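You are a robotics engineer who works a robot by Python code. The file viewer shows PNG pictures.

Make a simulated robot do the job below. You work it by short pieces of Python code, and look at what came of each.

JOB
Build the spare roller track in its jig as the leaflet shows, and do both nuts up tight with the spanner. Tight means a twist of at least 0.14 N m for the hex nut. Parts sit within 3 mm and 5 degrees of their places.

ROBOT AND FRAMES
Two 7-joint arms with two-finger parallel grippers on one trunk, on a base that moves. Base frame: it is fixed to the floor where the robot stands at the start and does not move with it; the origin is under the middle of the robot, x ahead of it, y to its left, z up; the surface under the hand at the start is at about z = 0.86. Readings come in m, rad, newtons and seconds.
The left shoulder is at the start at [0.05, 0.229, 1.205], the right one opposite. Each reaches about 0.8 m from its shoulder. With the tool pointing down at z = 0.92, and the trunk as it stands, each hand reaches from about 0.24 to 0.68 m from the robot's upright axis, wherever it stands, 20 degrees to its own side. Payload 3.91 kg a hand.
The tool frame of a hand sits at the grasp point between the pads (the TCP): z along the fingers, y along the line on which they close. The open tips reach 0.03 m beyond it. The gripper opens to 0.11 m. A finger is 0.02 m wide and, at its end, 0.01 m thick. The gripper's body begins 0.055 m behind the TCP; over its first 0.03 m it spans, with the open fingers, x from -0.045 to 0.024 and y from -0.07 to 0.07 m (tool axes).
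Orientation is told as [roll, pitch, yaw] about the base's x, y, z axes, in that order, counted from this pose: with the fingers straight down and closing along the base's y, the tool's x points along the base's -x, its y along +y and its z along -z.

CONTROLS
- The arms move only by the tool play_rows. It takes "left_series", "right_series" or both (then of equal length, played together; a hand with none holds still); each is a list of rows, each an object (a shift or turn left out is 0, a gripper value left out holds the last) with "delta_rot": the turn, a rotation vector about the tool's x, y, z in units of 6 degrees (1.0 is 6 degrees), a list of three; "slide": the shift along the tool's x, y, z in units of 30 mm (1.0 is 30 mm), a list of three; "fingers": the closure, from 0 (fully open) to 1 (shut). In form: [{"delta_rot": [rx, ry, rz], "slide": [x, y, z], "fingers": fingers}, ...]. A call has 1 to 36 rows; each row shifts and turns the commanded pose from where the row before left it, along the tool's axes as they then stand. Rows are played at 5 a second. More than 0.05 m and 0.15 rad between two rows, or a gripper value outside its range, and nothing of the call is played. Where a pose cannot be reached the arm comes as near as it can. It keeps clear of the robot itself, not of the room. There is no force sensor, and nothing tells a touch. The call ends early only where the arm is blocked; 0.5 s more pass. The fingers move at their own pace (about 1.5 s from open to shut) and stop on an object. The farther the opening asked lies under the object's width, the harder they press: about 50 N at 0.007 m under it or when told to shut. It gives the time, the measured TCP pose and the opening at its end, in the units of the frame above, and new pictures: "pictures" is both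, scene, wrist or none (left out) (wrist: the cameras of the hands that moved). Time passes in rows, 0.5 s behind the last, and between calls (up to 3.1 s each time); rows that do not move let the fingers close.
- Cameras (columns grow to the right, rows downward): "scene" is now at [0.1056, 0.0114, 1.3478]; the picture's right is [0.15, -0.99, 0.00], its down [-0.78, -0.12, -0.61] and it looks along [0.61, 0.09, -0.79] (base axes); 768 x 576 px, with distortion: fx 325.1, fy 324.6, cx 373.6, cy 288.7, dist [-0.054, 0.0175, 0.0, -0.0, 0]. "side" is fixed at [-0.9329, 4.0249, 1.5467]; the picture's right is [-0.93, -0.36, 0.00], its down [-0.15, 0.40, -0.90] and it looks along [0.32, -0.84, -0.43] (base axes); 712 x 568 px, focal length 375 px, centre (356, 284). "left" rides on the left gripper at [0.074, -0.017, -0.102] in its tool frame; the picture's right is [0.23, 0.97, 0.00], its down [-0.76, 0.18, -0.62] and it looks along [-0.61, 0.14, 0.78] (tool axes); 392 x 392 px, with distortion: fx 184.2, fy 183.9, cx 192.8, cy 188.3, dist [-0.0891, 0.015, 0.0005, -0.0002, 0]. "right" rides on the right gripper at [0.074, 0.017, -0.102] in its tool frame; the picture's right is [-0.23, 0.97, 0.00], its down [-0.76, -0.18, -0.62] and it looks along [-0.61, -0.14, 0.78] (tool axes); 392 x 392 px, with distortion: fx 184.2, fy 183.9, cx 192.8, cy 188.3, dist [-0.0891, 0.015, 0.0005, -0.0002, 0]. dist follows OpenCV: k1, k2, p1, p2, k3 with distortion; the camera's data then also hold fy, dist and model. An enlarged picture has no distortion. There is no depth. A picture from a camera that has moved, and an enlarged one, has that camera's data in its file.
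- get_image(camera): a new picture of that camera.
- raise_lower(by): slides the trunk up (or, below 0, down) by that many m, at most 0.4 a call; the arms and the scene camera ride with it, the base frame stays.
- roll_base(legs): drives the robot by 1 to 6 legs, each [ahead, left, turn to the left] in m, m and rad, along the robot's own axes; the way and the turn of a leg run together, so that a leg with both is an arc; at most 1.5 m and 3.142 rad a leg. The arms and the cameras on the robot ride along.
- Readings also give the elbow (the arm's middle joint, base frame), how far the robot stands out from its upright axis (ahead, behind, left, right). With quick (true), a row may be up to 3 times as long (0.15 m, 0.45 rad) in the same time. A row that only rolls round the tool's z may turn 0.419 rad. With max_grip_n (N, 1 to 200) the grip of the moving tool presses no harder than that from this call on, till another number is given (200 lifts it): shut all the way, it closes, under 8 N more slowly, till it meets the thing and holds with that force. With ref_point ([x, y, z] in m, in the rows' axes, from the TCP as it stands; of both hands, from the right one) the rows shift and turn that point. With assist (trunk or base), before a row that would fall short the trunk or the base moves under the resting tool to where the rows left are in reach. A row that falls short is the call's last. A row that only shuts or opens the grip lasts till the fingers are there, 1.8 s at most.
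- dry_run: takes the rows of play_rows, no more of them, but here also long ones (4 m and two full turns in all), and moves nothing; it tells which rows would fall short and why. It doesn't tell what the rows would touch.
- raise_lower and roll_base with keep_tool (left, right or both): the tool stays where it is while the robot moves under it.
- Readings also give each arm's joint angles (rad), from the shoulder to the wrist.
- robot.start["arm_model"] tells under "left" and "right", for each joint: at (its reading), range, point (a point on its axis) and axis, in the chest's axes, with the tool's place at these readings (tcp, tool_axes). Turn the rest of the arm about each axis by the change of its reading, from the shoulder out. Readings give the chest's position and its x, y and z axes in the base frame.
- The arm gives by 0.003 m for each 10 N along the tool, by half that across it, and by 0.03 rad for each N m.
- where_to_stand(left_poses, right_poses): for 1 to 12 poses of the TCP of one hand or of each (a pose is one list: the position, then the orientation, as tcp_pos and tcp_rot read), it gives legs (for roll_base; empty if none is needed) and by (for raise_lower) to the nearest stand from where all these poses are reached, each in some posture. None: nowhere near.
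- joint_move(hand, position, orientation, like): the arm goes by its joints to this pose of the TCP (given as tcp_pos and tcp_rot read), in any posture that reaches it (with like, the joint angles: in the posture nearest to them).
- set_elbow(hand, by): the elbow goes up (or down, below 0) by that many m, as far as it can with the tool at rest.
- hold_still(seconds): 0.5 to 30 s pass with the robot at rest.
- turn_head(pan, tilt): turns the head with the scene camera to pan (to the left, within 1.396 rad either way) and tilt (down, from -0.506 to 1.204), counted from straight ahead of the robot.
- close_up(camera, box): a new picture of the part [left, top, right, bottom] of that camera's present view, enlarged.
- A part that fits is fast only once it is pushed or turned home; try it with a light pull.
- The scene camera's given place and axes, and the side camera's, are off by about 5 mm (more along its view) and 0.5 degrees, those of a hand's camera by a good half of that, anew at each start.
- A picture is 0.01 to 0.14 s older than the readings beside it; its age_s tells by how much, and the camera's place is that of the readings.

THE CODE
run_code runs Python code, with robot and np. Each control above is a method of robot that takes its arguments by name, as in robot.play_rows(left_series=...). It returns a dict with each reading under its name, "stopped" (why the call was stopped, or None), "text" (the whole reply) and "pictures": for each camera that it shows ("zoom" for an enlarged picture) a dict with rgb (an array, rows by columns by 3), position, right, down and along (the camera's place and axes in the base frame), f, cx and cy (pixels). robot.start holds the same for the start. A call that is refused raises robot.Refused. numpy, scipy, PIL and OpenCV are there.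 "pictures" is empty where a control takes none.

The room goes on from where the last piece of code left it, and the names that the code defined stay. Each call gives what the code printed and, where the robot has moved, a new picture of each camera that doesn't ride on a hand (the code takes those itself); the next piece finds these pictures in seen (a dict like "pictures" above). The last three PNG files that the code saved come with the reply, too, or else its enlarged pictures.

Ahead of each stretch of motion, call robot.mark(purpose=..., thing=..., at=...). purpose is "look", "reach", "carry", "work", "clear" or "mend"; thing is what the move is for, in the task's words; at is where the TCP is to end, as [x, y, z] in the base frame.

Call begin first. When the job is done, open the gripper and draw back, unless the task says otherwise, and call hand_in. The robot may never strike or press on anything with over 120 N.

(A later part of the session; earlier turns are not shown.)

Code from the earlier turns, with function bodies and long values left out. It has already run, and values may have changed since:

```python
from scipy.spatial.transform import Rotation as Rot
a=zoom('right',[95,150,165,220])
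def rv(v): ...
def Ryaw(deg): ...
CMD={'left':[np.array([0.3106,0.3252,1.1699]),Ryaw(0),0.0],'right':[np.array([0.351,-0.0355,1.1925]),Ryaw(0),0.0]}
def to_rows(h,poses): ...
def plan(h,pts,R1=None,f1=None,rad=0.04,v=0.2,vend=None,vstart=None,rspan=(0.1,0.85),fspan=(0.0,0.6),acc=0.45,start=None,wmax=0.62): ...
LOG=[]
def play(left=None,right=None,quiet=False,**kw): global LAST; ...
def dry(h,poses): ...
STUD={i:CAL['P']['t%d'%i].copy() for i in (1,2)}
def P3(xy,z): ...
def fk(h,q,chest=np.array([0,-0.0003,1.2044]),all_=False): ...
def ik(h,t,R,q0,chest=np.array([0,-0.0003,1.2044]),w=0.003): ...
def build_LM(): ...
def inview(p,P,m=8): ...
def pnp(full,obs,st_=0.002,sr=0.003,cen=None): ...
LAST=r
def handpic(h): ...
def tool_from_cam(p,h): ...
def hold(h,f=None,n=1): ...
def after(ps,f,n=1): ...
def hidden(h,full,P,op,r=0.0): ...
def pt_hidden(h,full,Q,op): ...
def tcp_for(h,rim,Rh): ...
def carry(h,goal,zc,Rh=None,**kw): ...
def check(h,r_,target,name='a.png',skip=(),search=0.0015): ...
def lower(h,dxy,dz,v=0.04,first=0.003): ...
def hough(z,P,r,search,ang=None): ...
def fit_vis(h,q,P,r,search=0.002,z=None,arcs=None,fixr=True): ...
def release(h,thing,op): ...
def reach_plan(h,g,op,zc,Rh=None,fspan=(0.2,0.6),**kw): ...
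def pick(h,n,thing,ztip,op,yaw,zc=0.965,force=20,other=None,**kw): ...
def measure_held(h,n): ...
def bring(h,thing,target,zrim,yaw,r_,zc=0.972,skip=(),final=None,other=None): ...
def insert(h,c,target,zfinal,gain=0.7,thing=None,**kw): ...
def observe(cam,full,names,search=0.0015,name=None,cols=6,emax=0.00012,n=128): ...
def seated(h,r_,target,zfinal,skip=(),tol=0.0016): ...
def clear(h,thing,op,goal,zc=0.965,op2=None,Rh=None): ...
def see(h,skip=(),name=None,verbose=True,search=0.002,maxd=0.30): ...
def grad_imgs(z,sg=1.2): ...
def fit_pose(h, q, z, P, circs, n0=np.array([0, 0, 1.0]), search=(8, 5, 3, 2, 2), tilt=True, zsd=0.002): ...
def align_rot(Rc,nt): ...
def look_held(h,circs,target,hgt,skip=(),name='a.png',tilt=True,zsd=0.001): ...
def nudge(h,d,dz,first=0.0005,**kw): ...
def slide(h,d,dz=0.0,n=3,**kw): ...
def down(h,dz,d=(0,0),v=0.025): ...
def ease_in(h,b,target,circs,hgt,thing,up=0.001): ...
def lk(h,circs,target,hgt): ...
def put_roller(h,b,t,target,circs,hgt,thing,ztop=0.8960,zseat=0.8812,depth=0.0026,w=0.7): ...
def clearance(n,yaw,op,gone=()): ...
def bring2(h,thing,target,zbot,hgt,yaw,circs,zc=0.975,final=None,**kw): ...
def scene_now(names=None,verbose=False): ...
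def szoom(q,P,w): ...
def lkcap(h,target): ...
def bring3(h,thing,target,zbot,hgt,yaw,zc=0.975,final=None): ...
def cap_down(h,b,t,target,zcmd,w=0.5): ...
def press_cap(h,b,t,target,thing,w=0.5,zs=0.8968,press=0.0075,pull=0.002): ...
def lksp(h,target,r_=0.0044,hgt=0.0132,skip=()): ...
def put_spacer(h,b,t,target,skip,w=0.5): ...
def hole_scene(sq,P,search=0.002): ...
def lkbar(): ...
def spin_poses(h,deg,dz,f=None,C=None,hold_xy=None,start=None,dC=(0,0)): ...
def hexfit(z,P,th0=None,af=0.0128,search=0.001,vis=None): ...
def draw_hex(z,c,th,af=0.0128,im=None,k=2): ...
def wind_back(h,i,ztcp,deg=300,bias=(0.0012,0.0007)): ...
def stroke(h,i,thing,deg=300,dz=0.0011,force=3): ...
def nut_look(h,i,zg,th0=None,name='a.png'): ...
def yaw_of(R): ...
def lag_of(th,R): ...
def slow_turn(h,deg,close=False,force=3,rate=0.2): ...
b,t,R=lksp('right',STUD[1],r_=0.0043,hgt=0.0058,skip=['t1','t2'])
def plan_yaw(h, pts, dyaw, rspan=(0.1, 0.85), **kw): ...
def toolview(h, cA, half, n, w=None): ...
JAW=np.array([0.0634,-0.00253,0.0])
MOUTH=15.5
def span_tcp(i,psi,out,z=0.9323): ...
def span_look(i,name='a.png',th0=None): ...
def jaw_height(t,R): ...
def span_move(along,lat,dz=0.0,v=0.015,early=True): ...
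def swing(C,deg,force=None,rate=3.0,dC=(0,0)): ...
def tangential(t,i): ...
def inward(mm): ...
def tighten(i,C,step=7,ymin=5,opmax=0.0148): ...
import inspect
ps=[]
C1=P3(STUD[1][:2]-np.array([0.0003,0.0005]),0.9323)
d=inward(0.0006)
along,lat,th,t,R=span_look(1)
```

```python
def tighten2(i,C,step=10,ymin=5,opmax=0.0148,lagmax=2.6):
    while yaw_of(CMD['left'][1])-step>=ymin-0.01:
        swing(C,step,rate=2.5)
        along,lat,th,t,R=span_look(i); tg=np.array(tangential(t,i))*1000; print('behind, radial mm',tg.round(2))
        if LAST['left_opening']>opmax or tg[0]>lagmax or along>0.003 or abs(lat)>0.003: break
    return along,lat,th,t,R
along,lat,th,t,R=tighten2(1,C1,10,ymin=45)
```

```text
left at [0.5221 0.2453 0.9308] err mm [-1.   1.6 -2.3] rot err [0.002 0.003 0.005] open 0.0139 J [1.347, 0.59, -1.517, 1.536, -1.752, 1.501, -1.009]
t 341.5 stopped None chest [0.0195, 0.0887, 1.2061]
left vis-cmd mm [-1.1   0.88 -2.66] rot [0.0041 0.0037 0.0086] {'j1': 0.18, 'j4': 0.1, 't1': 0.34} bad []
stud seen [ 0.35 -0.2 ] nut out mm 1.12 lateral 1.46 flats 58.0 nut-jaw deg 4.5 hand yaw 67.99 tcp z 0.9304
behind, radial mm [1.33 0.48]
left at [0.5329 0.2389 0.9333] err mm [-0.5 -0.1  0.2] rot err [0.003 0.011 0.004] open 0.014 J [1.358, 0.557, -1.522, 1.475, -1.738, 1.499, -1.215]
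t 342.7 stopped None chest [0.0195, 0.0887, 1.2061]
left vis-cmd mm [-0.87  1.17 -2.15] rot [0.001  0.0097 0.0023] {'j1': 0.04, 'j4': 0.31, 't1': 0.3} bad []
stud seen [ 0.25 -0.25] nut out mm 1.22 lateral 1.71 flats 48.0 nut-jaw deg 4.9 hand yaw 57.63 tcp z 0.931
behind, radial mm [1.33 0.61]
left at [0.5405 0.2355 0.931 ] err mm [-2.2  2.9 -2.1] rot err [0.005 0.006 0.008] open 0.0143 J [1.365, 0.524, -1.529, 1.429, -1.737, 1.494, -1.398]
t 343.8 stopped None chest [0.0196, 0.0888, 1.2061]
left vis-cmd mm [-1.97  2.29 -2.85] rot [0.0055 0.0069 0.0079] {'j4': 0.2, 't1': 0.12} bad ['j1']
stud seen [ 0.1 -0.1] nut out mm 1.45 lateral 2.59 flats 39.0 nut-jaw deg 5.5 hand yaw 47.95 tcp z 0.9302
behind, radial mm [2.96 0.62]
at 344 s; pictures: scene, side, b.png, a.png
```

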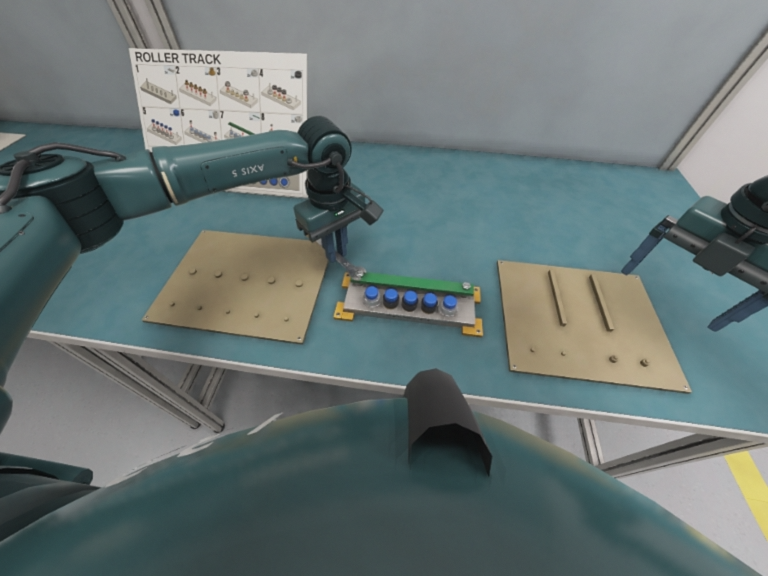

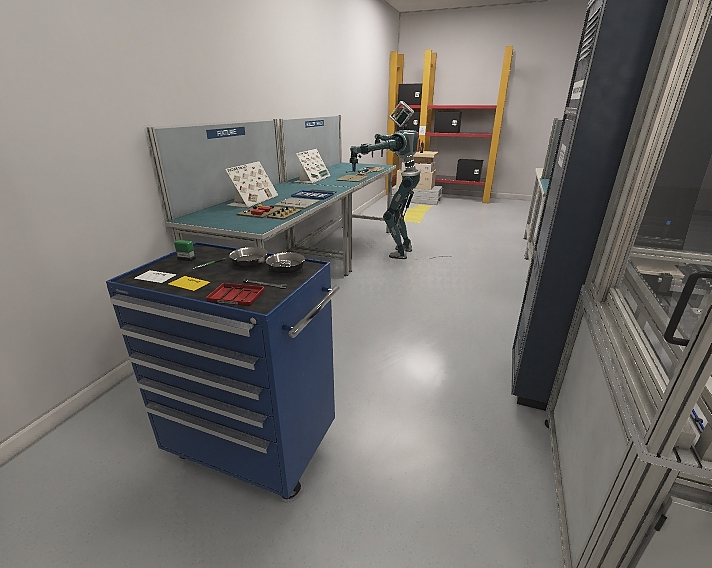

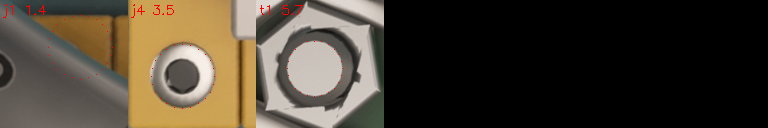

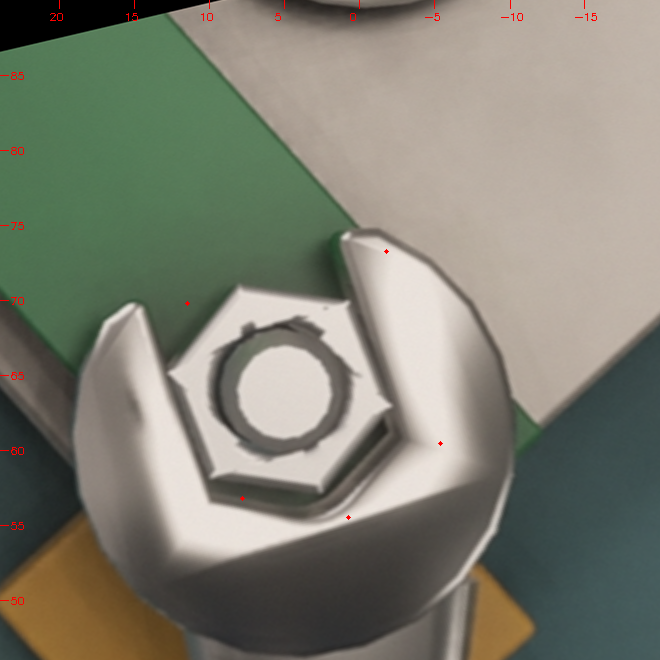

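```python
for hs,cm,r in LOG[-30:]:
    if 'left' not in hs: continue
    t,Rc,f=cm['left']; p=np.array(r['left_tcp_pos']); e=(p-t)[:2]; r_=(p-STUD[1])[:2]; r_/=np.linalg.norm(r_); tg=np.array([-r_[1],r_[0]])
    try:
        Rm=Rof(r['left_tcp_rot'])
    except Exception as ex:
        Rm=None
    if Rm is None:
        from scipy.spatial.transform import Rotation as Ro
        Rm=Ro.from_euler('xyz',r['left_tcp_rot']).as_matrix()@np.diag([-1,1,-1.])
    re=Rot.from_matrix(Rm@Rc.T).as_rotvec()
    print(round(r.get('time',r.get('t',0)),1),'yaw',round(yaw_of(Rc),1),'behind',round(e@tg*1000,2),'radial',round(e@r_*1000,2),'tilt(rad axis)',round(re[:2]@r_*1000,1),'roll',round(re[2]*1000,1),'open',round(r['left_opening']*1000,2))
```

```text
305.2 yaw -90.0 behind -0.82 radial -0.43 tilt(rad axis) -0.4 roll -1.2 open 29.1
306.6 yaw -90.0 behind -1.14 radial -0.05 tilt(rad axis) -0.4 roll -1.2 open 13.4
313.0 yaw 63.0 behind -1.69 radial -0.44 tilt(rad axis) 0.9 roll -0.6 open 13.4
313.8 yaw 63.0 behind -0.15 radial -0.54 tilt(rad axis) -0.2 roll 1.4 open 13.4
314.6 yaw 63.0 behind 0.6 radial -1.36 tilt(rad axis) 0.7 roll 1.4 open 13.4
315.5 yaw 63.0 behind -1.67 radial -0.56 tilt(rad axis) -0.0 roll -0.6 open 13.4
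316.8 yaw 53.0 behind 0.06 radial 0.83 tilt(rad axis) 5.0 roll -2.0 open 13.9
318.0 yaw 45.0 behind 0.4 radial 1.78 tilt(rad axis) 1.7 roll 4.6 open 13.9
319.0 yaw 38.0 behind 0.03 radial 0.72 tilt(rad axis) 1.7 roll 0.8 open 13.9
320.0 yaw 31.0 behind 0.04 radial -0.59 tilt(rad axis) 3.0 roll 1.9 open 13.9
321.0 yaw 24.0 behind 0.34 radial 0.34 tilt(rad axis) -0.1 roll 2.1 open 14.1
321.9 yaw 18.0 behind 0.12 radial 0.52 tilt(rad axis) 0.8 roll 3.8 open 13.7
322.9 yaw 12.0 behind 2.92 radial -0.05 tilt(rad axis) -1.0 roll -2.4 open 14.1
323.7 yaw 6.0 behind 2.5 radial -0.62 tilt(rad axis) 0.7 roll 4.3 open 14.1
324.7 yaw 0.0 behind 1.36 radial 0.74 tilt(rad axis) 1.9 roll 1.0 open 14.1
325.7 yaw -6.0 behind 0.93 radial 0.43 tilt(rad axis) 4.1 roll 1.7 open 14.1
326.5 yaw -10.0 behind 1.2 radial 0.25 tilt(rad axis) 2.2 roll 4.5 open 14.2
327.3 yaw -17.0 behind 1.35 radial 0.74 tilt(rad axis) 6.0 roll 5.7 open 14.2
328.2 yaw -24.0 behind 2.18 radial 1.68 tilt(rad axis) 4.8 roll 6.9 open 14.2
329.3 yaw -31.0 behind 1.21 radial 1.04 tilt(rad axis) 6.0 roll 5.1 open 14.1
330.6 yaw -37.0 behind 1.74 radial 0.24 tilt(rad axis) 4.3 roll 4.8 open 14.1
331.6 yaw -32.0 behind 0.85 radial 1.38 tilt(rad axis) -1.2 roll -0.5 open 13.3
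332.7 yaw -32.0 behind 2.22 radial 1.45 tilt(rad axis) -1.2 roll -1.5 open 13.3
336.9 yaw 87.5 behind -1.17 radial 0.73 tilt(rad axis) 0.1 roll 1.8 open 13.3
337.7 yaw 87.5 behind -0.84 radial 0.31 tilt(rad axis) 0.2 roll 0.8 open 13.3
339.3 yaw 87.5 behind 0.04 radial 1.08 tilt(rad axis) 0.1 roll 0.8 open 13.3
340.4 yaw 77.5 behind 0.9 radial -0.25 tilt(rad axis) 7.7 roll 4.4 open 13.9
341.5 yaw 67.5 behind 1.47 radial 1.14 tilt(rad axis) 3.9 roll 4.9 open 13.9
342.7 yaw 57.5 behind 0.35 radial -0.36 tilt(rad axis) 11.2 roll 4.4 open 14.0
343.8 yaw 47.5 behind 3.45 radial 1.0 tilt(rad axis) 8.0 roll 8.0 open 14.3
at 344 s; pictures: none, as the robot has not moved
```

```python
from scipy.spatial.transform import Rotation as Ro
for hs,cm,r in LOG[-75:-28]:
    if 'right' not in hs: continue
    t,Rc,f=cm['right']; p=np.array(r['right_tcp_pos'])
    Rm=Ro.from_euler('xyz',r['right_tcp_rot']).as_matrix()@np.diag([-1,1,-1.])
    re=Rot.from_matrix(Rm@Rc.T).as_rotvec()
    print(round(r.get('time',r.get('t',0)),1),'pos',t.round(4),'yaw',round(yaw_of(Rc),1),'err',((p-t)*1000).round(1),'rot',(re*1000).round(1),'open',round(r['right_opening']*1000,2))
```

```text
166.4 pos [0.4624 0.0193 0.9392] yaw -90.0 err [0.7 1.8 1.2] rot [-1.  -1.   0.8] open 20.4
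168.5 pos [0.4626 0.0193 0.9326] yaw -90.0 err [ 1.   1.5 -1.4] rot [-1.   1.   0.8] open 20.4
171.5 pos [ 0.484 -0.29   0.965] yaw -90.0 err [-0.4  0.2  1.2] rot [ 2.  -1.   0.8] open 36.5
193.9 pos [ 0.4831 -0.2224  0.9105] yaw -90.0 err [-0.4  2.2  0. ] rot [ 1.   1.  -1.2] open 20.9
197.0 pos [0.5003 0.0887 0.9447] yaw -90.0 err [ 1.4  2.2 -0.4] rot [-1.   1.  -1.5] open 20.9
198.3 pos [0.5003 0.0887 0.9357] yaw -90.0 err [ 1.3  0.5 -0.2] rot [ 1.   1.  -1.5] open 20.9
199.2 pos [0.5003 0.0885 0.9239] yaw -90.0 err [ 0.2  1.5 -0.1] rot [ 1.   1.  -1.5] open 20.9
200.1 pos [0.5011 0.0885 0.9239] yaw -90.0 err [0.7 2.  0.6] rot [ 1.   1.  -1.5] open 26.1
205.0 pos [ 0.4282 -0.335   0.9002] yaw -60.0 err [-1.9  2.4  0.1] rot [ 2.4 -2.1 -0.8] open 12.6
209.3 pos [ 0.4995 -0.0076  0.9444] yaw 30.0 err [2.1 1.2 0.6] rot [ 2.6  1.5 -5.6] open 12.5
210.4 pos [ 0.4992 -0.0075  0.9371] yaw 30.0 err [-0.   1.5  0.7] rot [ 3.6 -0.2 -5.6] open 12.5
211.0 pos [ 0.4992 -0.0075  0.9341] yaw 30.0 err [0.2 1.2 1.5] rot [ 3.7 -2.5 -3.6] open 12.5
214.3 pos [ 0.5002 -0.0081  0.9328] yaw 90.0 err [1.  2.6 2.4] rot [ 0.  -4.   4.2] open 12.8
218.0 pos [ 0.5004 -0.0072  0.9337] yaw 30.0 err [0.6 2.4 1. ] rot [4.5 0.3 6.4] open 22.9
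222.2 pos [ 0.5004 -0.0072  0.9326] yaw 90.0 err [1.2 1.3 0.8] rot [ 4.  -1.  -1.8] open 12.9
226.1 pos [ 0.5004 -0.0072  0.9327] yaw 30.0 err [2.1 2.3 1.6] rot [ 2.7 -0.7  0.4] open 22.8
230.5 pos [ 0.5004 -0.0072  0.9317] yaw 90.0 err [0.7 2.  1. ] rot [ 3.  -0.  -4.8] open 12.7
234.2 pos [ 0.5004 -0.0072  0.9317] yaw 30.0 err [0.8 2.5 0.8] rot [ 3.4 -3.8  1.4] open 22.9
238.5 pos [ 0.5004 -0.0072  0.9307] yaw 90.0 err [1.5 1.9 0.8] rot [-1.   0.  -3.8] open 12.9
242.1 pos [ 0.5004 -0.0072  0.9316] yaw 30.0 err [0.4 2.3 0.6] rot [ 3.2 -1.6  1.4] open 22.8
246.2 pos [ 0.5004 -0.0072  0.9311] yaw -120.0 err [0.6 2.  0.8] rot [0.3 4.5 0.4] open 13.0
248.0 pos [ 0.5004 -0.0072  0.9309] yaw -165.0 err [-0.1  1.   2.6] rot [ 1.9  0.5 -1.2] open 13.2
248.6 pos [ 0.5004 -0.0072  0.9309] yaw -165.0 err [ 1.2  1.7 -0. ] rot [ 1.9  0.5 -1.2] open 24.3
253.4 pos [ 0.3985 -0.2719  0.9002] yaw -120.0 err [-0.5  0.7 -0.4] rot [ 4.  -1.1 -1.6] open 12.4
259.0 pos [0.5007 0.1838 0.9439] yaw 30.0 err [-0.7  0.6  1. ] rot [ 1.  -1.7  0.4] open 12.5
259.9 pos [0.5017 0.1836 0.9387] yaw 30.0 err [-0.8  1.5  1.1] rot [0.  0.  0.4] open 12.5
263.9 pos [0.5009 0.1838 0.9327] yaw 90.0 err [1.7 0.8 2.3] rot [ 1.   1.  -0.8] open 12.7
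267.5 pos [0.5008 0.183  0.934 ] yaw 30.0 err [1.  2.3 3.6] rot [ 0.6 -3.1  2.4] open 22.9
271.8 pos [0.5008 0.183  0.933 ] yaw 90.0 err [2.1 1.6 0. ] rot [ 4.  -2.  -6.8] open 12.9
275.5 pos [0.5008 0.183  0.933 ] yaw 30.0 err [1.8 0.6 0.8] rot [4.5 0.3 3.4] open 22.8
279.8 pos [0.5008 0.183  0.932 ] yaw 90.0 err [1.7 0.7 1.3] rot [ 6.  -5.  -2.8] open 12.9
283.5 pos [0.5008 0.183  0.932 ] yaw 30.0 err [-0.6  0.5 -0.6] rot [ 5.3  0.8 -0.6] open 22.9
287.8 pos [0.5008 0.183  0.9312] yaw 90.0 err [1.7 0.4 0.8] rot [-1.   2.   0.2] open 12.7
291.0 pos [0.5008 0.183  0.9319] yaw -30.0 err [0.9 2.1 0.1] rot [-1.9 -1.2  1.6] open 22.7
295.5 pos [0.5008 0.183  0.9312] yaw 135.0 err [0.9 1.5 1.2] rot [-3.5 -3.5 -3.2] open 13.3
299.4 pos [ 0.45 -0.27  1.02] yaw 135.0 err [ 1.3 -0.2 -0.5] rot [3.5 2.1 0.8] open 109.6
at 344 s; pictures: none, as the robot has not moved
```

```python
def lagrep(i,t,R):
    Rc=CMD['left'][1]; r_=(t-STUD[i])[:2]; r_/=np.linalg.norm(r_)
    Rm=Ro.from_euler('xyz',LAST['left_tcp_rot']).as_matrix()@np.diag([-1,1,-1.])
    re=Rot.from_matrix(Rm@Rc.T).as_rotvec(); tg=np.array(tangential(t,i))*1000
    print('   behind, radial mm',tg.round(2),'tilt',round(re[:2]@r_*1000,1),'roll',round(re[2]*1000,1),'open',LAST['left_opening']); return tg
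def tighten2(i,C,step=10,ymin=5,opmax=0.0152,lagmax=4.0):
    while yaw_of(CMD['left'][1])-step>=ymin-0.01:
        swing(C,step,rate=2.5)
        along,lat,th,t,R=span_look(i); tg=lagrep(i,t,R)
        if LAST['left_opening']>opmax or tg[0]>lagmax or along>0.0028 or abs(lat)>0.0045: break
    return along,lat,th,t,R
robot.mark(purpose='work',thing='tighten the left hex nut with the spanner',at=[float(x) for x in span_tcp(1,20,0.001,0.931)])
along,lat,th,t,R=tighten2(1,C1,9,ymin=20)
```

```text
left at [0.5487 0.2271 0.9314] err mm [-1.2  1.6 -1.7] rot err [0.005 0.009 0.007] open 0.0142 J [1.372, 0.487, -1.534, 1.377, -1.728, 1.494, -1.571]
t 345.0 stopped None chest [0.0194, 0.0891, 1.2061]
left vis-cmd mm [-1.21  2.32 -2.5 ] rot [0.0049 0.0085 0.0072] {'j4': 0.2, 't1': 0.24} bad ['j1']
stud seen [ 0.2  -0.15] nut out mm 1.43 lateral 2.16 flats 29.0 nut-jaw deg 4.6 hand yaw 38.91 tcp z 0.9306
   behind, radial mm [2.52 0.69] tilt 10.3 roll 7.0 open 0.0142
left at [0.5549 0.2208 0.9311] err mm [-1.1  3.4 -2. ] rot err [0.005 0.006 0.009] open 0.0145 J [1.377, 0.457, -1.539, 1.339, -1.726, 1.487, -1.731]
t 346.2 stopped None chest [0.0204, 0.0911, 1.2047]
left vis-cmd mm [-1.46  3.29 -3.36] rot [0.0032 0.0061 0.0107] {'j4': 0.15, 't1': 0.22} bad ['j1']
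stud seen [ 0.2 -0.2] nut out mm 1.59 lateral 2.76 flats 22.0 nut-jaw deg 6.4 hand yaw 30.11 tcp z 0.9297
   behind, radial mm [3.54 0.68] tilt 7.2 roll 9.1 open 0.0145
left at [0.5584 0.2137 0.9312] err mm [-2.3  5.3 -1.9] rot err [0.007 0.007 0.003] open 0.0147 J [1.382, 0.424, -1.546, 1.3, -1.721, 1.485, -1.897]
t 347.5 stopped None chest [0.0205, 0.0913, 1.2047]
left vis-cmd mm [-1.42  4.5  -1.22] rot [0.0072 0.0072 0.0081] {'t1': 0.06} bad ['j1']
stud seen [-0.05  0.  ] nut out mm 1.98 lateral 3.71 flats 12.0 nut-jaw deg 5.5 hand yaw 20.96 tcp z 0.9319
   behind, radial mm [4.66 0.75] tilt 9.4 roll 3.2 open 0.0147
at 347 s; pictures: scene, side, b.png, a.png
```

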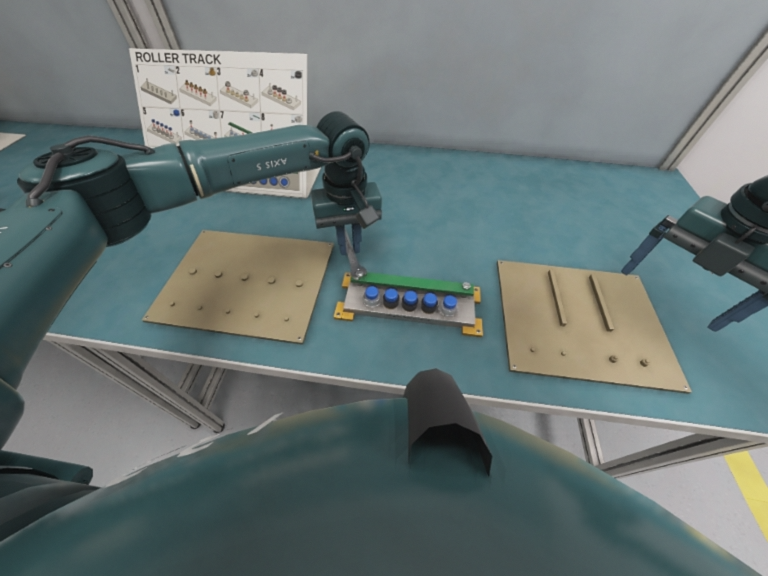

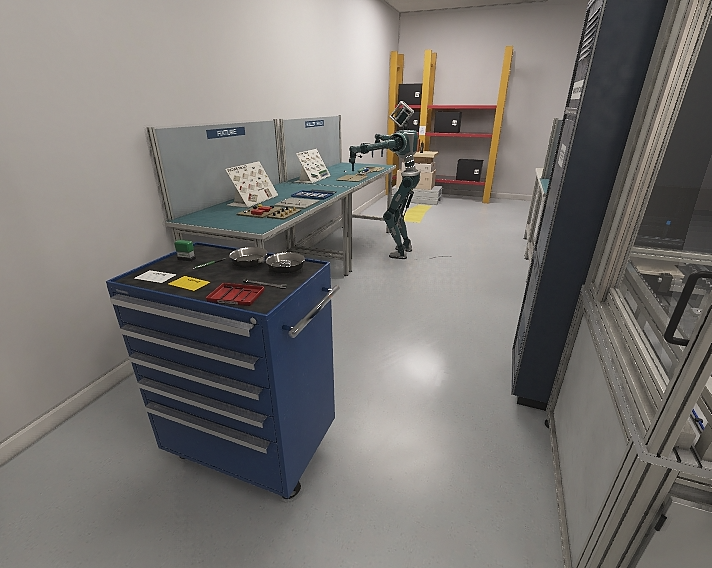

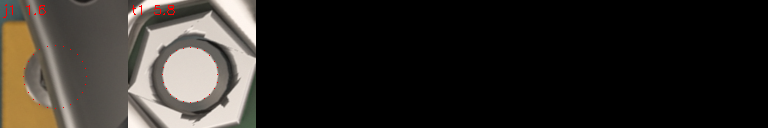

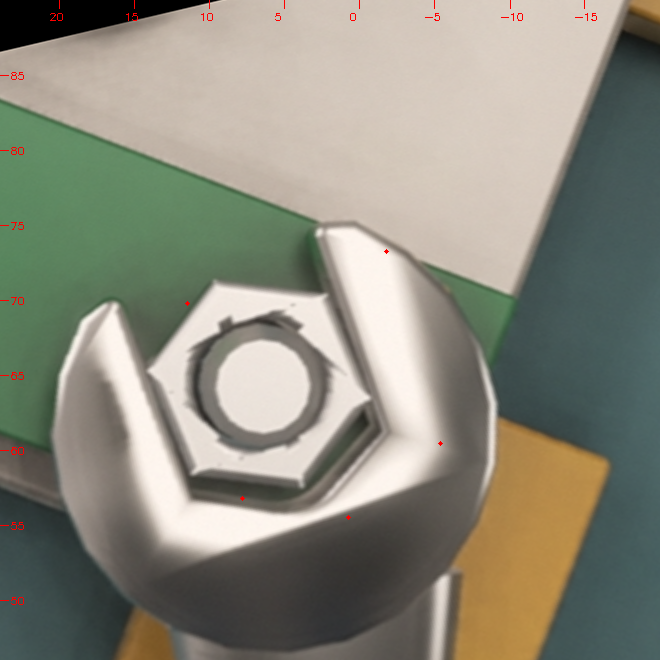

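```python
robot.mark(purpose='clear',thing='ease the spanner off the tight left hex nut',at=[float(x) for x in span_tcp(1,26.5,0.017,0.934)])
swing(C1,-6,force=20,rate=2.0)
along,lat,th,t,R=span_look(1); lagrep(1,t,R)
```

```text
left at [0.5606 0.2161 0.9316] err mm [ 2.9  1.6 -1.5] rot err [-0.001 -0.002 -0.003] open 0.0135 J [1.381, 0.443, -1.539, 1.319, -1.726, 1.478, -1.799]
t 348.6 stopped None chest [0.0196, 0.0899, 1.2066]
left vis-cmd mm [ 1.95  1.75 -1.03] rot [ 0.0014 -0.0002 -0.0021] {'t1': 0.06} bad ['j1']
stud seen [ 0.  -0.1] nut out mm 3.25 lateral -0.17 flats 14.0 nut-jaw deg 2.1 hand yaw 26.38 tcp z 0.9321
   behind, radial mm [0.58 2.55] tilt -2.0 roll -2.5 open 0.0135
at 349 s; pictures: scene, side, b.png, a.png
```

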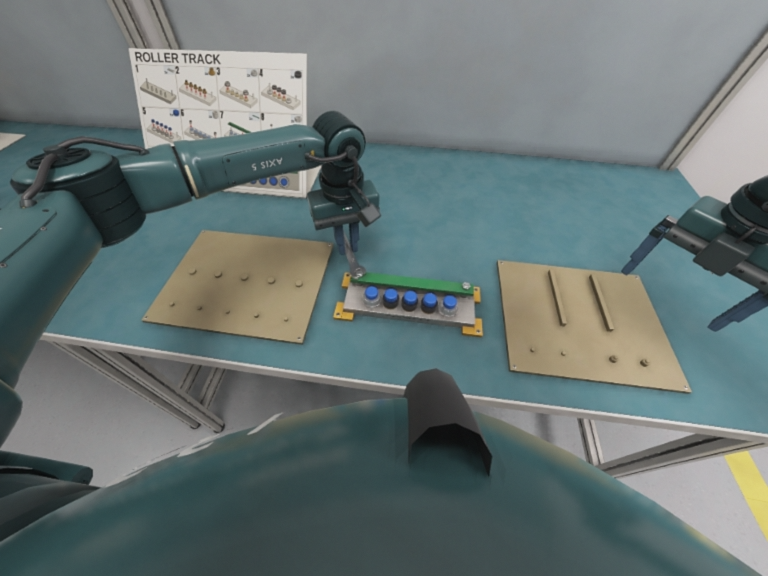

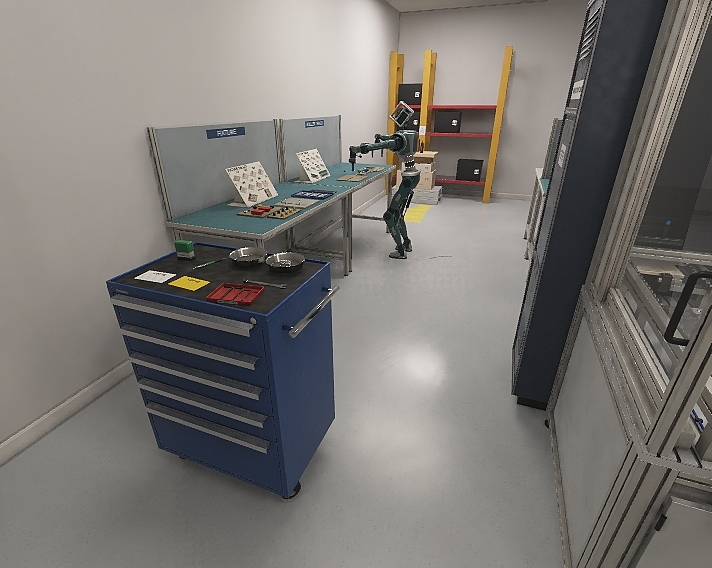

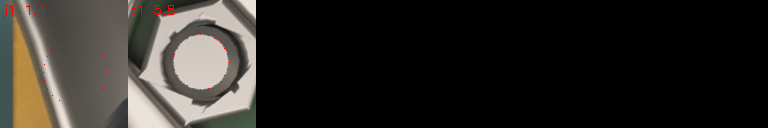

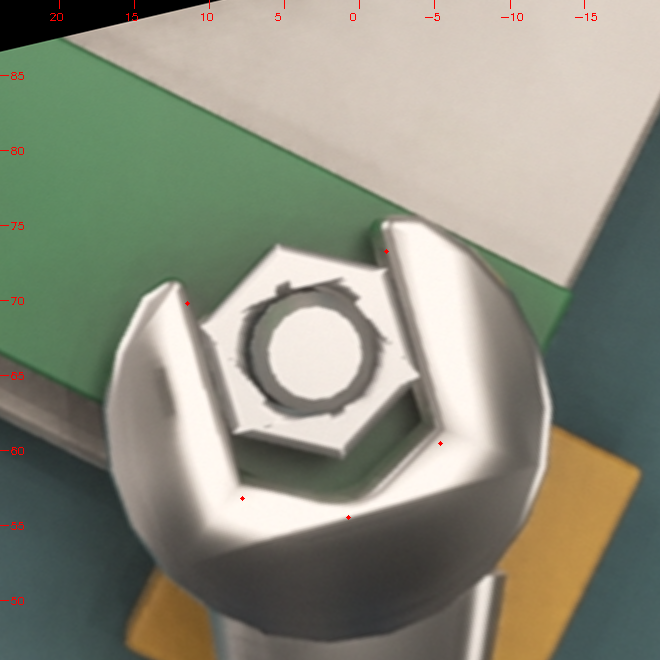

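```python
print(JAW)
JAW0=JAW.copy(); JAW=JAW0+np.array([0.001,-0.00012,0])
src=inspect.getsource(span_look).replace("P=np.array([0.066+(399.5-i_)*0.00005,0.002+(399.5-j)*0.00005])","P=np.array([0.066+(399.5-i_)*0.00005,0.002+(399.5-j)*0.00005])+(FLIP@(JAW-JAW0))[:2]")
exec(src)
t0,R0_,f=CMD['left']; mu=np.radians(yaw_of(R0_)+180+MOUTH); u=np.array([np.cos(mu),np.sin(mu),0])
p1=t0-u*0.014; p2=t0-u*0.024+[0,0,0.016]
goal=span_tcp(2,63.5,0.018,0.9333); mu2=np.radians(63.5+180+MOUTH); u2=np.array([np.cos(mu2),np.sin(mu2),0])
p3=goal-u2*0.008+[0,0,0.016]
a=plan('left',[p1],v=0.03,vend=0.03,acc=0.2)
b=plan('left',[p2,p3,goal],R1=Ryaw(63.5),rad=0.008,v=0.12,vstart=0.03,rspan=(0.12,0.85),start=a[-1])
ps=a+b
for p,Q,_ in ps: 
    j=p+Q@JAW; print(p.round(4),round(yaw_of(Q),1),'jaw',j[:2].round(4))
d=robot.dry_run(left_series=to_rows('left',ps)); print(d['text'][:300])
```

```text
[ 0.0634  -0.00253  0.     ]
Traceback (most recent call last):
  File "code118", line 9, in <module>
    a=plan('left',[p1],v=0.03,vend=0.03,acc=0.2)
  File "code15", line 27, in plan
    if vend: vl[ss>Ls-vend[0]]=np.minimum(vl[ss>Ls-vend[0]],vend[1])
                                                   ~~~~^^^
TypeError: 'float' object is not subscriptable
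at 349 s; pictures: none, as the robot has not moved
```

```python
p1=t0-u*0.02; p2=t0-u*0.026+[0,0,0.016]
ps=plan('left',[p1,p2,p3,goal],R1=Ryaw(63.5),rad=0.008,v=0.14,vstart=(0.012,0.03),vend=(0.012,0.04),rspan=(0.16,0.85))
for p,Q,_ in ps: 
    j=p+Q@JAW; print(p.round(4),round(yaw_of(Q),1),'jaw',j[:2].round(4))
d=robot.dry_run(left_series=to_rows('left',ps)); print(d['text'][:300])
if 'every row' in d['text']:
    robot.mark(purpose='carry',thing='spanner to the right hex nut',at=[float(x) for x in goal])
    play(left=ps)
    print(span_look(2)[:3])
```

```text
[0.5614 0.2178 0.9331] 26.5 jaw [0.505  0.1867]
[0.5658 0.2218 0.9331] 26.5 jaw [0.5094 0.1907]
[0.5735 0.2287 0.9375] 26.5 jaw [0.5171 0.1976]
[0.5722 0.2149 0.9491] 29.1 jaw [0.5172 0.1812]
[0.5648 0.1892 0.9492] 35.8 jaw [0.5142 0.1493]
[0.5585 0.1673 0.9492] 42.9 jaw [0.5131 0.1215]
[0.5525 0.1462 0.9492] 49.9 jaw [0.513  0.0952]
[0.5458 0.123  0.9492] 56.9 jaw [0.5129 0.0676]
[0.5382 0.0965 0.9493] 62.8 jaw [0.5112 0.0379]
[0.5327 0.0769 0.946 ] 63.5 jaw [0.5064 0.018 ]
[0.5318 0.0725 0.9388] 63.5 jaw [0.5055 0.0137]
[0.5313 0.0698 0.9333] 63.5 jaw [0.5049 0.011 ]
every row is in reach
left at [0.5335 0.0699 0.9307] err mm [ 2.2  0.1 -2.6] rot err [-0.004  0.001 -0.   ] open 0.0135 J [1.367, 0.084, -1.534, 1.159, -1.761, 1.504, -0.956]
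t 351.3 stopped None chest [0.0196, 0.0897, 1.2066]
left vis-cmd mm [ 2.56  0.   -2.94] rot [-0.0023  0.0029 -0.0003] {'j4': 0.18, 't2': 0.14, 'c2': 0.29, 'c3': 0.16, 'c4': 0.04, 'c5': 0.07} bad []
stud seen [-0.05 -0.1 ] nut out mm 18.32 lateral -2.4 flats 48.0 nut-jaw deg -1.0 hand yaw 63.48 tcp z 0.9304
(np.float64(0.018316878464450428), np.float64(-0.002401202474419928), np.float64(48.0))
at 351 s; pictures: scene, side, b.png, a.png
```

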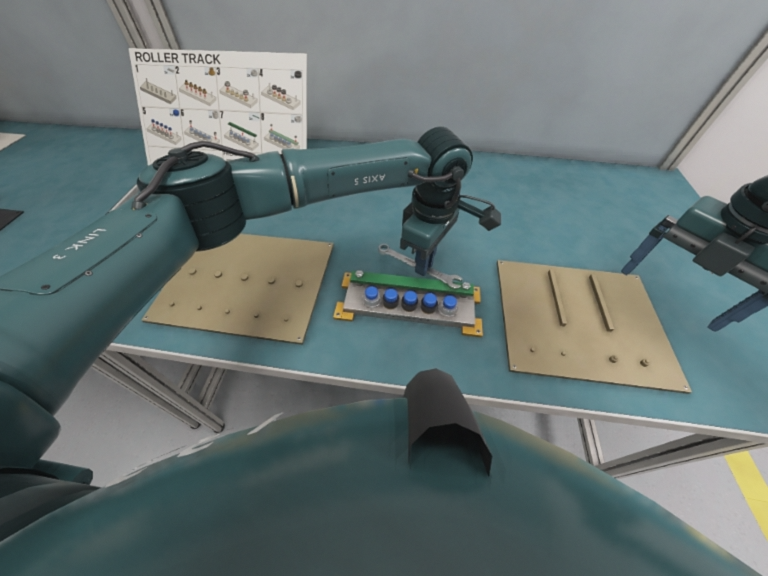

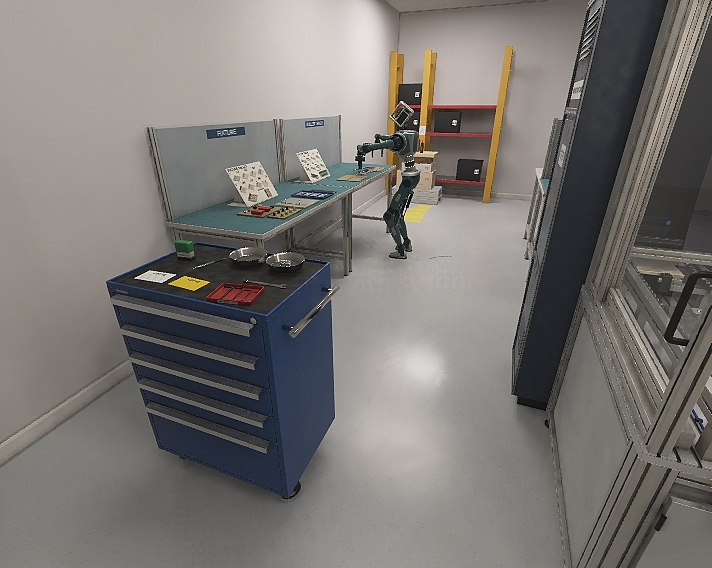

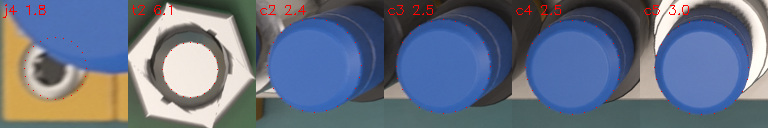

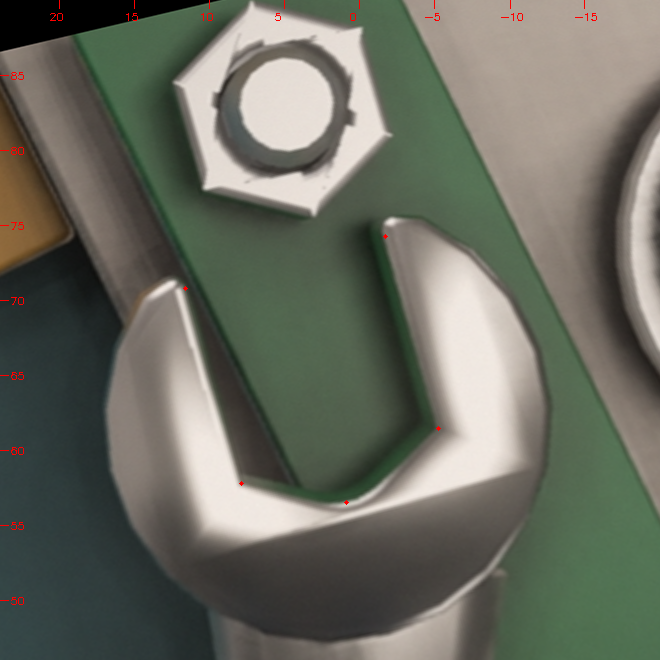

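```python
robot.mark(purpose='work',thing='slide the spanner onto the right hex nut',at=[float(x) for x in span_tcp(2,63.5,0.001,0.931)])
span_move(0.0048,-0.0022,0.0005,v=0.015)
print(span_look(2)[:3])
```

```text
left at [0.5298 0.0658 0.9319] err mm [ 1.6  0.3 -1.9] rot err [-0.005  0.001 -0.001] open 0.0135 J [1.367, 0.08, -1.534, 1.171, -1.761, 1.506, -0.942]
t 352.1 stopped None chest [0.0195, 0.0898, 1.2066]
left vis-cmd mm [ 1.71  1.01 -2.58] rot [-0.0026  0.0011 -0.0003] {'j4': 0.26, 't2': 0.19, 'c2': 0.33, 'c3': 0.18, 'c4': 0.05, 'c5': 0.06} bad []
stud seen [-0.1  -0.15] nut out mm 14.4 lateral 0.75 flats 48.0 nut-jaw deg -1.0 hand yaw 63.48 tcp z 0.9312
(np.float64(0.014397380096273912), np.float64(0.0007479050543194848), np.float64(48.0))
at 352 s; pictures: scene, side, b.png, a.png
```

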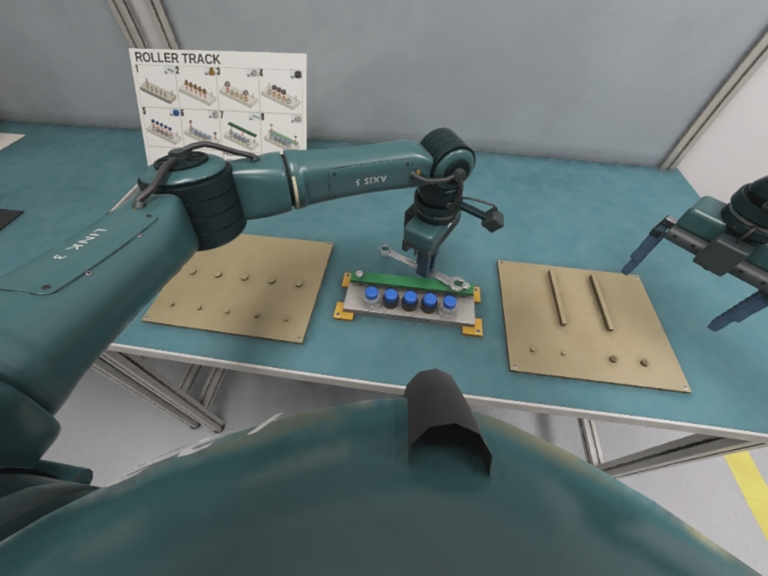

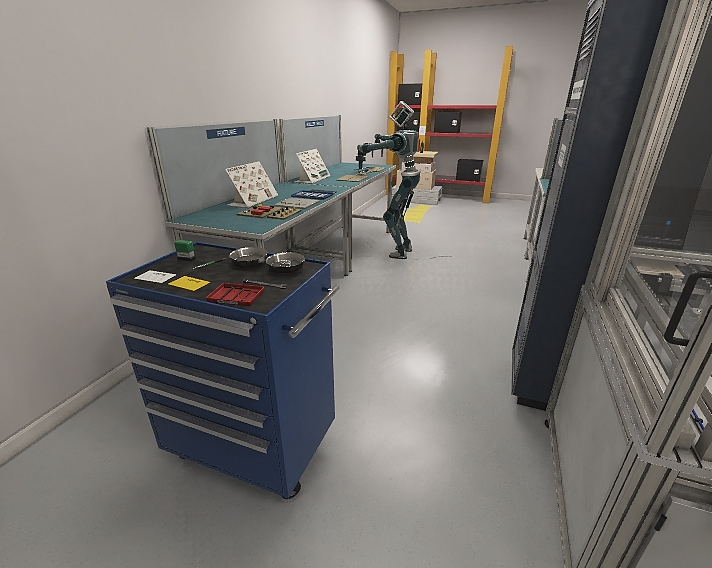

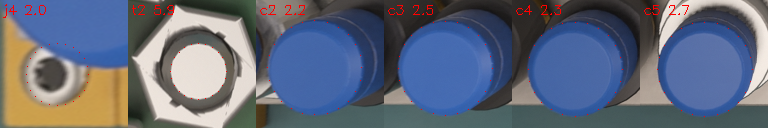

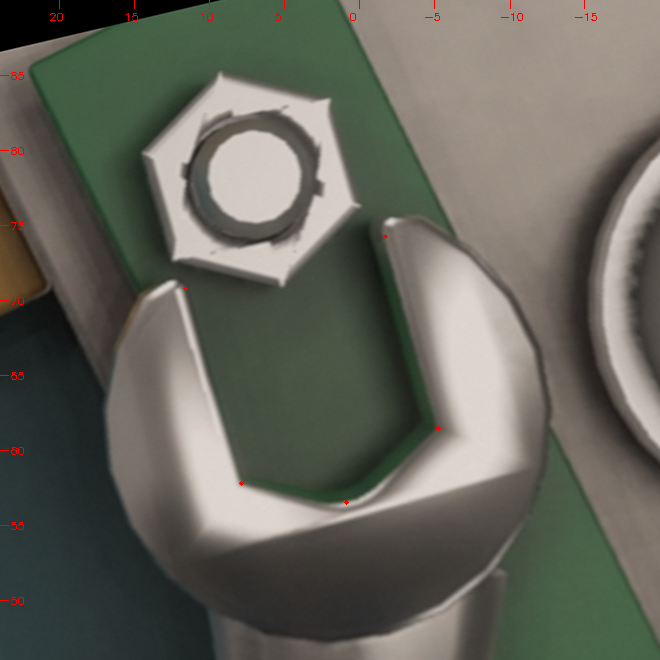

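```python
span_move(0.003,0.0006,0.0,v=0.012)
along,lat,th,t,R=span_look(2)
if abs(lat)<0.00055 and along<0.0125:
    span_move(along-0.0008,lat*0.7,0.0,v=0.015)
    along,lat,th,t,R=span_look(2); lagrep(2,t,R)
```

```text
left at [0.5294 0.0631 0.9308] err mm [ 1.2  0.6 -3. ] rot err [-0.005  0.001 -0.001] open 0.0135 J [1.367, 0.07, -1.534, 1.159, -1.761, 1.506, -0.944]
t 353.0 stopped None chest [0.0196, 0.0898, 1.2066]
left vis-cmd mm [ 1.85  0.61 -2.53] rot [-0.0062  0.0022 -0.0002] {'j2': 0.25, 't2': 0.23, 'c2': 0.2, 'c3': 0.06, 'c4': 0.1, 'c5': 0.18} bad []
stud seen [-0.05 -0.2 ] nut out mm 10.98 lateral -0.01 flats 48.0 nut-jaw deg -1.0 hand yaw 63.49 tcp z 0.9313
left at [0.5284 0.0539 0.9337] err mm [ 2.1  1.4 -0.1] rot err [-0.004  0.003 -0.001] open 0.0135 J [1.368, 0.042, -1.536, 1.138, -1.761, 1.508, -0.937]
t 354.3 stopped None chest [0.0195, 0.0898, 1.2066]
left vis-cmd mm [ 2.04  0.83 -1.86] rot [-0.0047  0.0029 -0.0005] {'j2': 0.08, 't2': 0.28, 'c2': 0.16, 'c3': 0.15, 'c4': 0.17, 'c5': 0.14} bad []
stud seen [-0.05 -0.25] nut out mm 1.14 lateral -0.09 flats 49.0 nut-jaw deg 0.0 hand yaw 63.47 tcp z 0.9319
   behind, radial mm [-1.52  1.59] tilt 1.2 roll -1.3 open 0.0135
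at 354 s; pictures: scene, side, b.png, a.png
```

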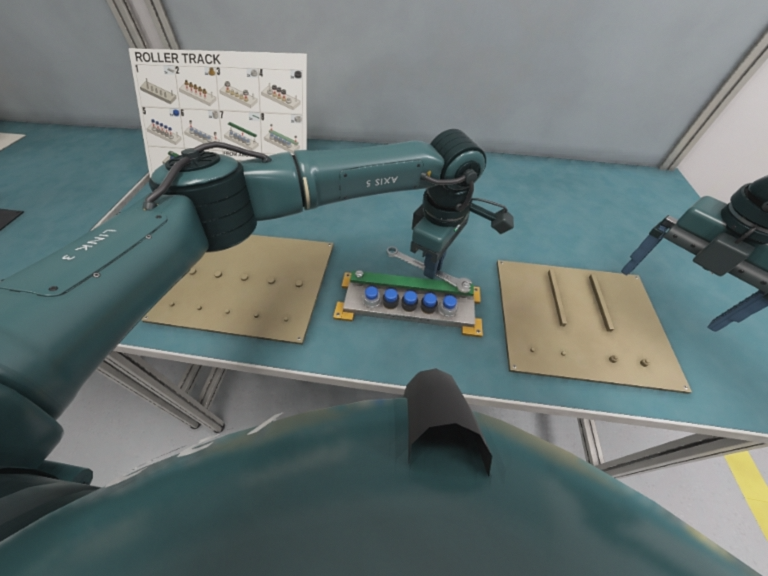

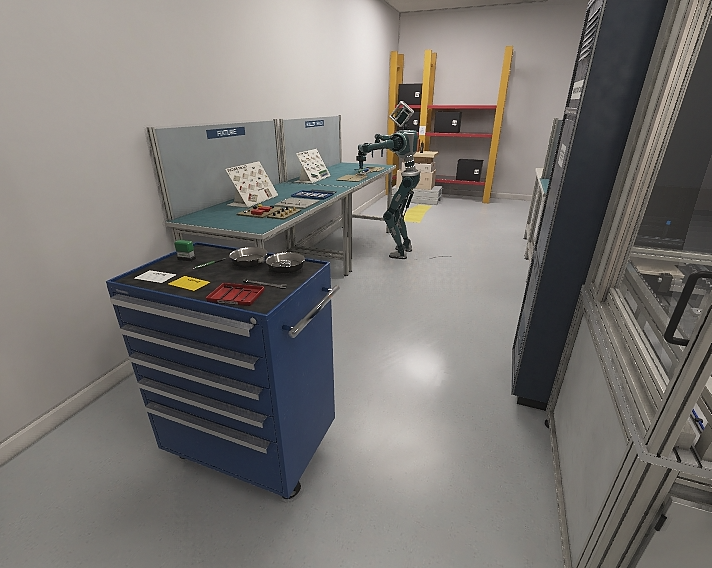

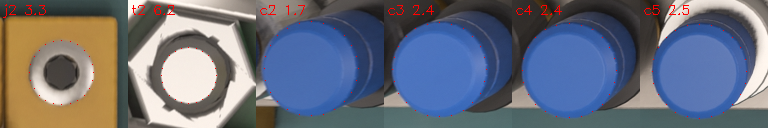

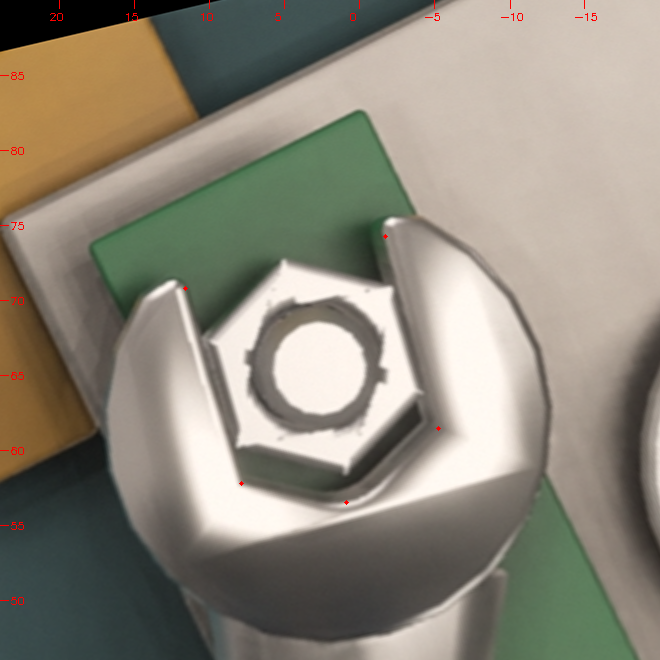

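```python
C2=P3(STUD[2][:2]-np.array([0.0020,0.0010]),0.9323)
t0,R0_,f=CMD['left']; ps=[]
for k in range(1,37):
    Rk=rv([0,0,-np.radians(2.75*k)]); ps.append((C2+Rk@(t0-C2),Rk@R0_,f))
d=robot.dry_run(left_series=to_rows('left',ps)); print(d['text'][:900])
print([ (j['range']) for j in robot.start['arm_model']['left']['joints']] if 'joints' in robot.start['arm_model']['left'] else robot.start['arm_model']['left'].keys())
```

```text
left hand would fall short: row 33 (row 33: joint 2 at its end (1 is at the shoulder); short by 0.004 m and 0.052 rad; the last pose is in reach with the trunk moved by -0.1 m; with assist the robot looks for a place from which the rows are in reach)
dict_keys(['at', 'range', 'point', 'axis', 'slides', 'tcp', 'tool_axes'])
at 354 s; pictures: scene, side
```

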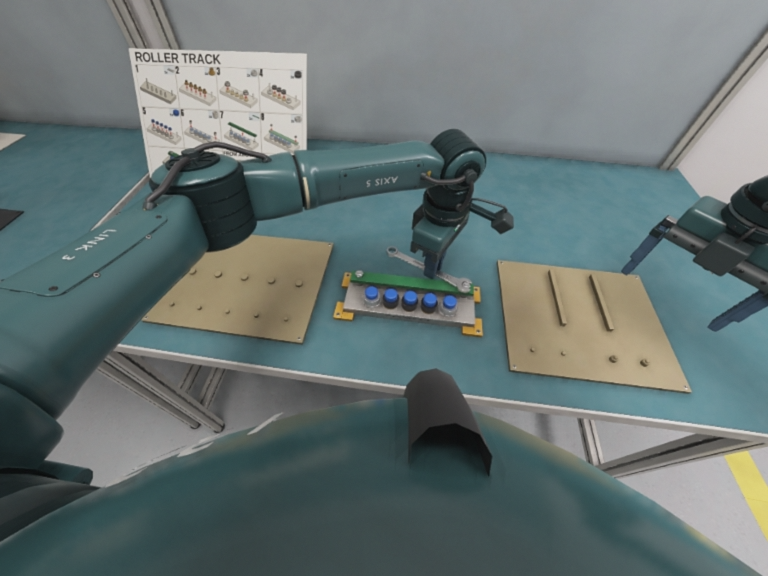

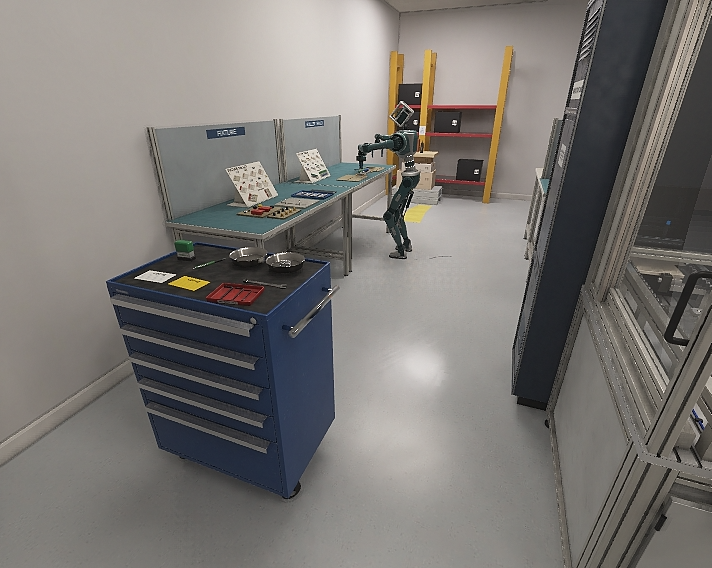

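```python
robot.mark(purpose='work',thing='tighten the right hex nut with the spanner',at=[float(x) for x in span_tcp(2,8,0.001,0.931)])
swing(C2,19,force=3,rate=3.2)
along,lat,th,t,R=span_look(2); tg=lagrep(2,t,R)
while yaw_of(CMD['left'][1])>20 and LAST['left_opening']<0.0147 and along<0.0025 and abs(lat)<0.003:
    swing(C2,18,rate=3.0)
    along,lat,th,t,R=span_look(2); tg=lagrep(2,t,R)
```

```text
left at [0.5452 0.0424 0.9318] err mm [ 0.8  1.9 -2. ] rot err [0.001 0.002 0.003] open 0.0136 J [1.384, -0.037, -1.55, 0.984, -1.742, 1.492, -1.335]
t 355.7 stopped None chest [0.0195, 0.0897, 1.2066]
left vis-cmd mm [ 1.59  1.33 -2.27] rot [-0.0003 -0.0004  0.0053] {'j2': 0.23, 't2': 0.28, 'c1': 0.14, 'c2': 0.1, 'c3': 0.1, 'c4': 0.1, 'c5': 0.19} bad ['j4']
stud seen [-0.05 -0.25] nut out mm 1.42 lateral 0.15 flats 33.0 nut-jaw deg 2.7 hand yaw 44.8 tcp z 0.9315
   behind, radial mm [-0.27  2.06] tilt 2.0 roll 3.3 open 0.0136
left at [0.5585 0.0267 0.9319] err mm [ 1.5  2.4 -1.9] rot err [0.003 0.005 0.006] open 0.0136 J [1.396, -0.133, -1.557, 0.817, -1.721, 1.484, -1.717]
t 357.4 stopped None chest [0.0194, 0.0899, 1.2066]
left vis-cmd mm [ 1.87  1.92 -1.21] rot [0.0019 0.0014 0.009 ] {'j1': 0.34, 'j2': 0.25, 't1': 0.41, 't2': 0.24, 'c1': 0.23, 'c2': 0.14, 'c3': 0.1, 'c4': 0.15, 'c5': 0.18} bad []
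stud seen [-0.05 -0.25] nut out mm 1.77 lateral 0.3 flats 16.0 nut-jaw deg 3.5 hand yaw 27.02 tcp z 0.9326
   behind, radial mm [0.74 2.58] tilt 5.2 roll 6.5 open 0.0136
left at [0.5648 0.0069 0.9318] err mm [ 0.8  1.8 -2. ] rot err [ 0.001 -0.001  0.003] open 0.0136 J [1.401, -0.237, -1.566, 0.648, -1.707, 1.468, -2.098]
t 359.1 stopped None chest [0.0196, 0.09, 1.2066]
left vis-cmd mm [ 2.2   2.14 -1.85] rot [0.0012 0.0004 0.0043] {'j1': 0.04, 'j2': 0.08, 't2': 0.29, 'c3': 0.16, 'c4': 0.08, 'c5': 0.03} bad []
stud seen [-0.05 -0.35] nut out mm 1.95 lateral 0.91 flats 57.0 nut-jaw deg 2.8 hand yaw 8.74 tcp z 0.932
   behind, radial mm [1.64 2.6 ] tilt 0.9 roll 2.6 open 0.0136
at 359 s; pictures: scene, side, b.png, a.png
```

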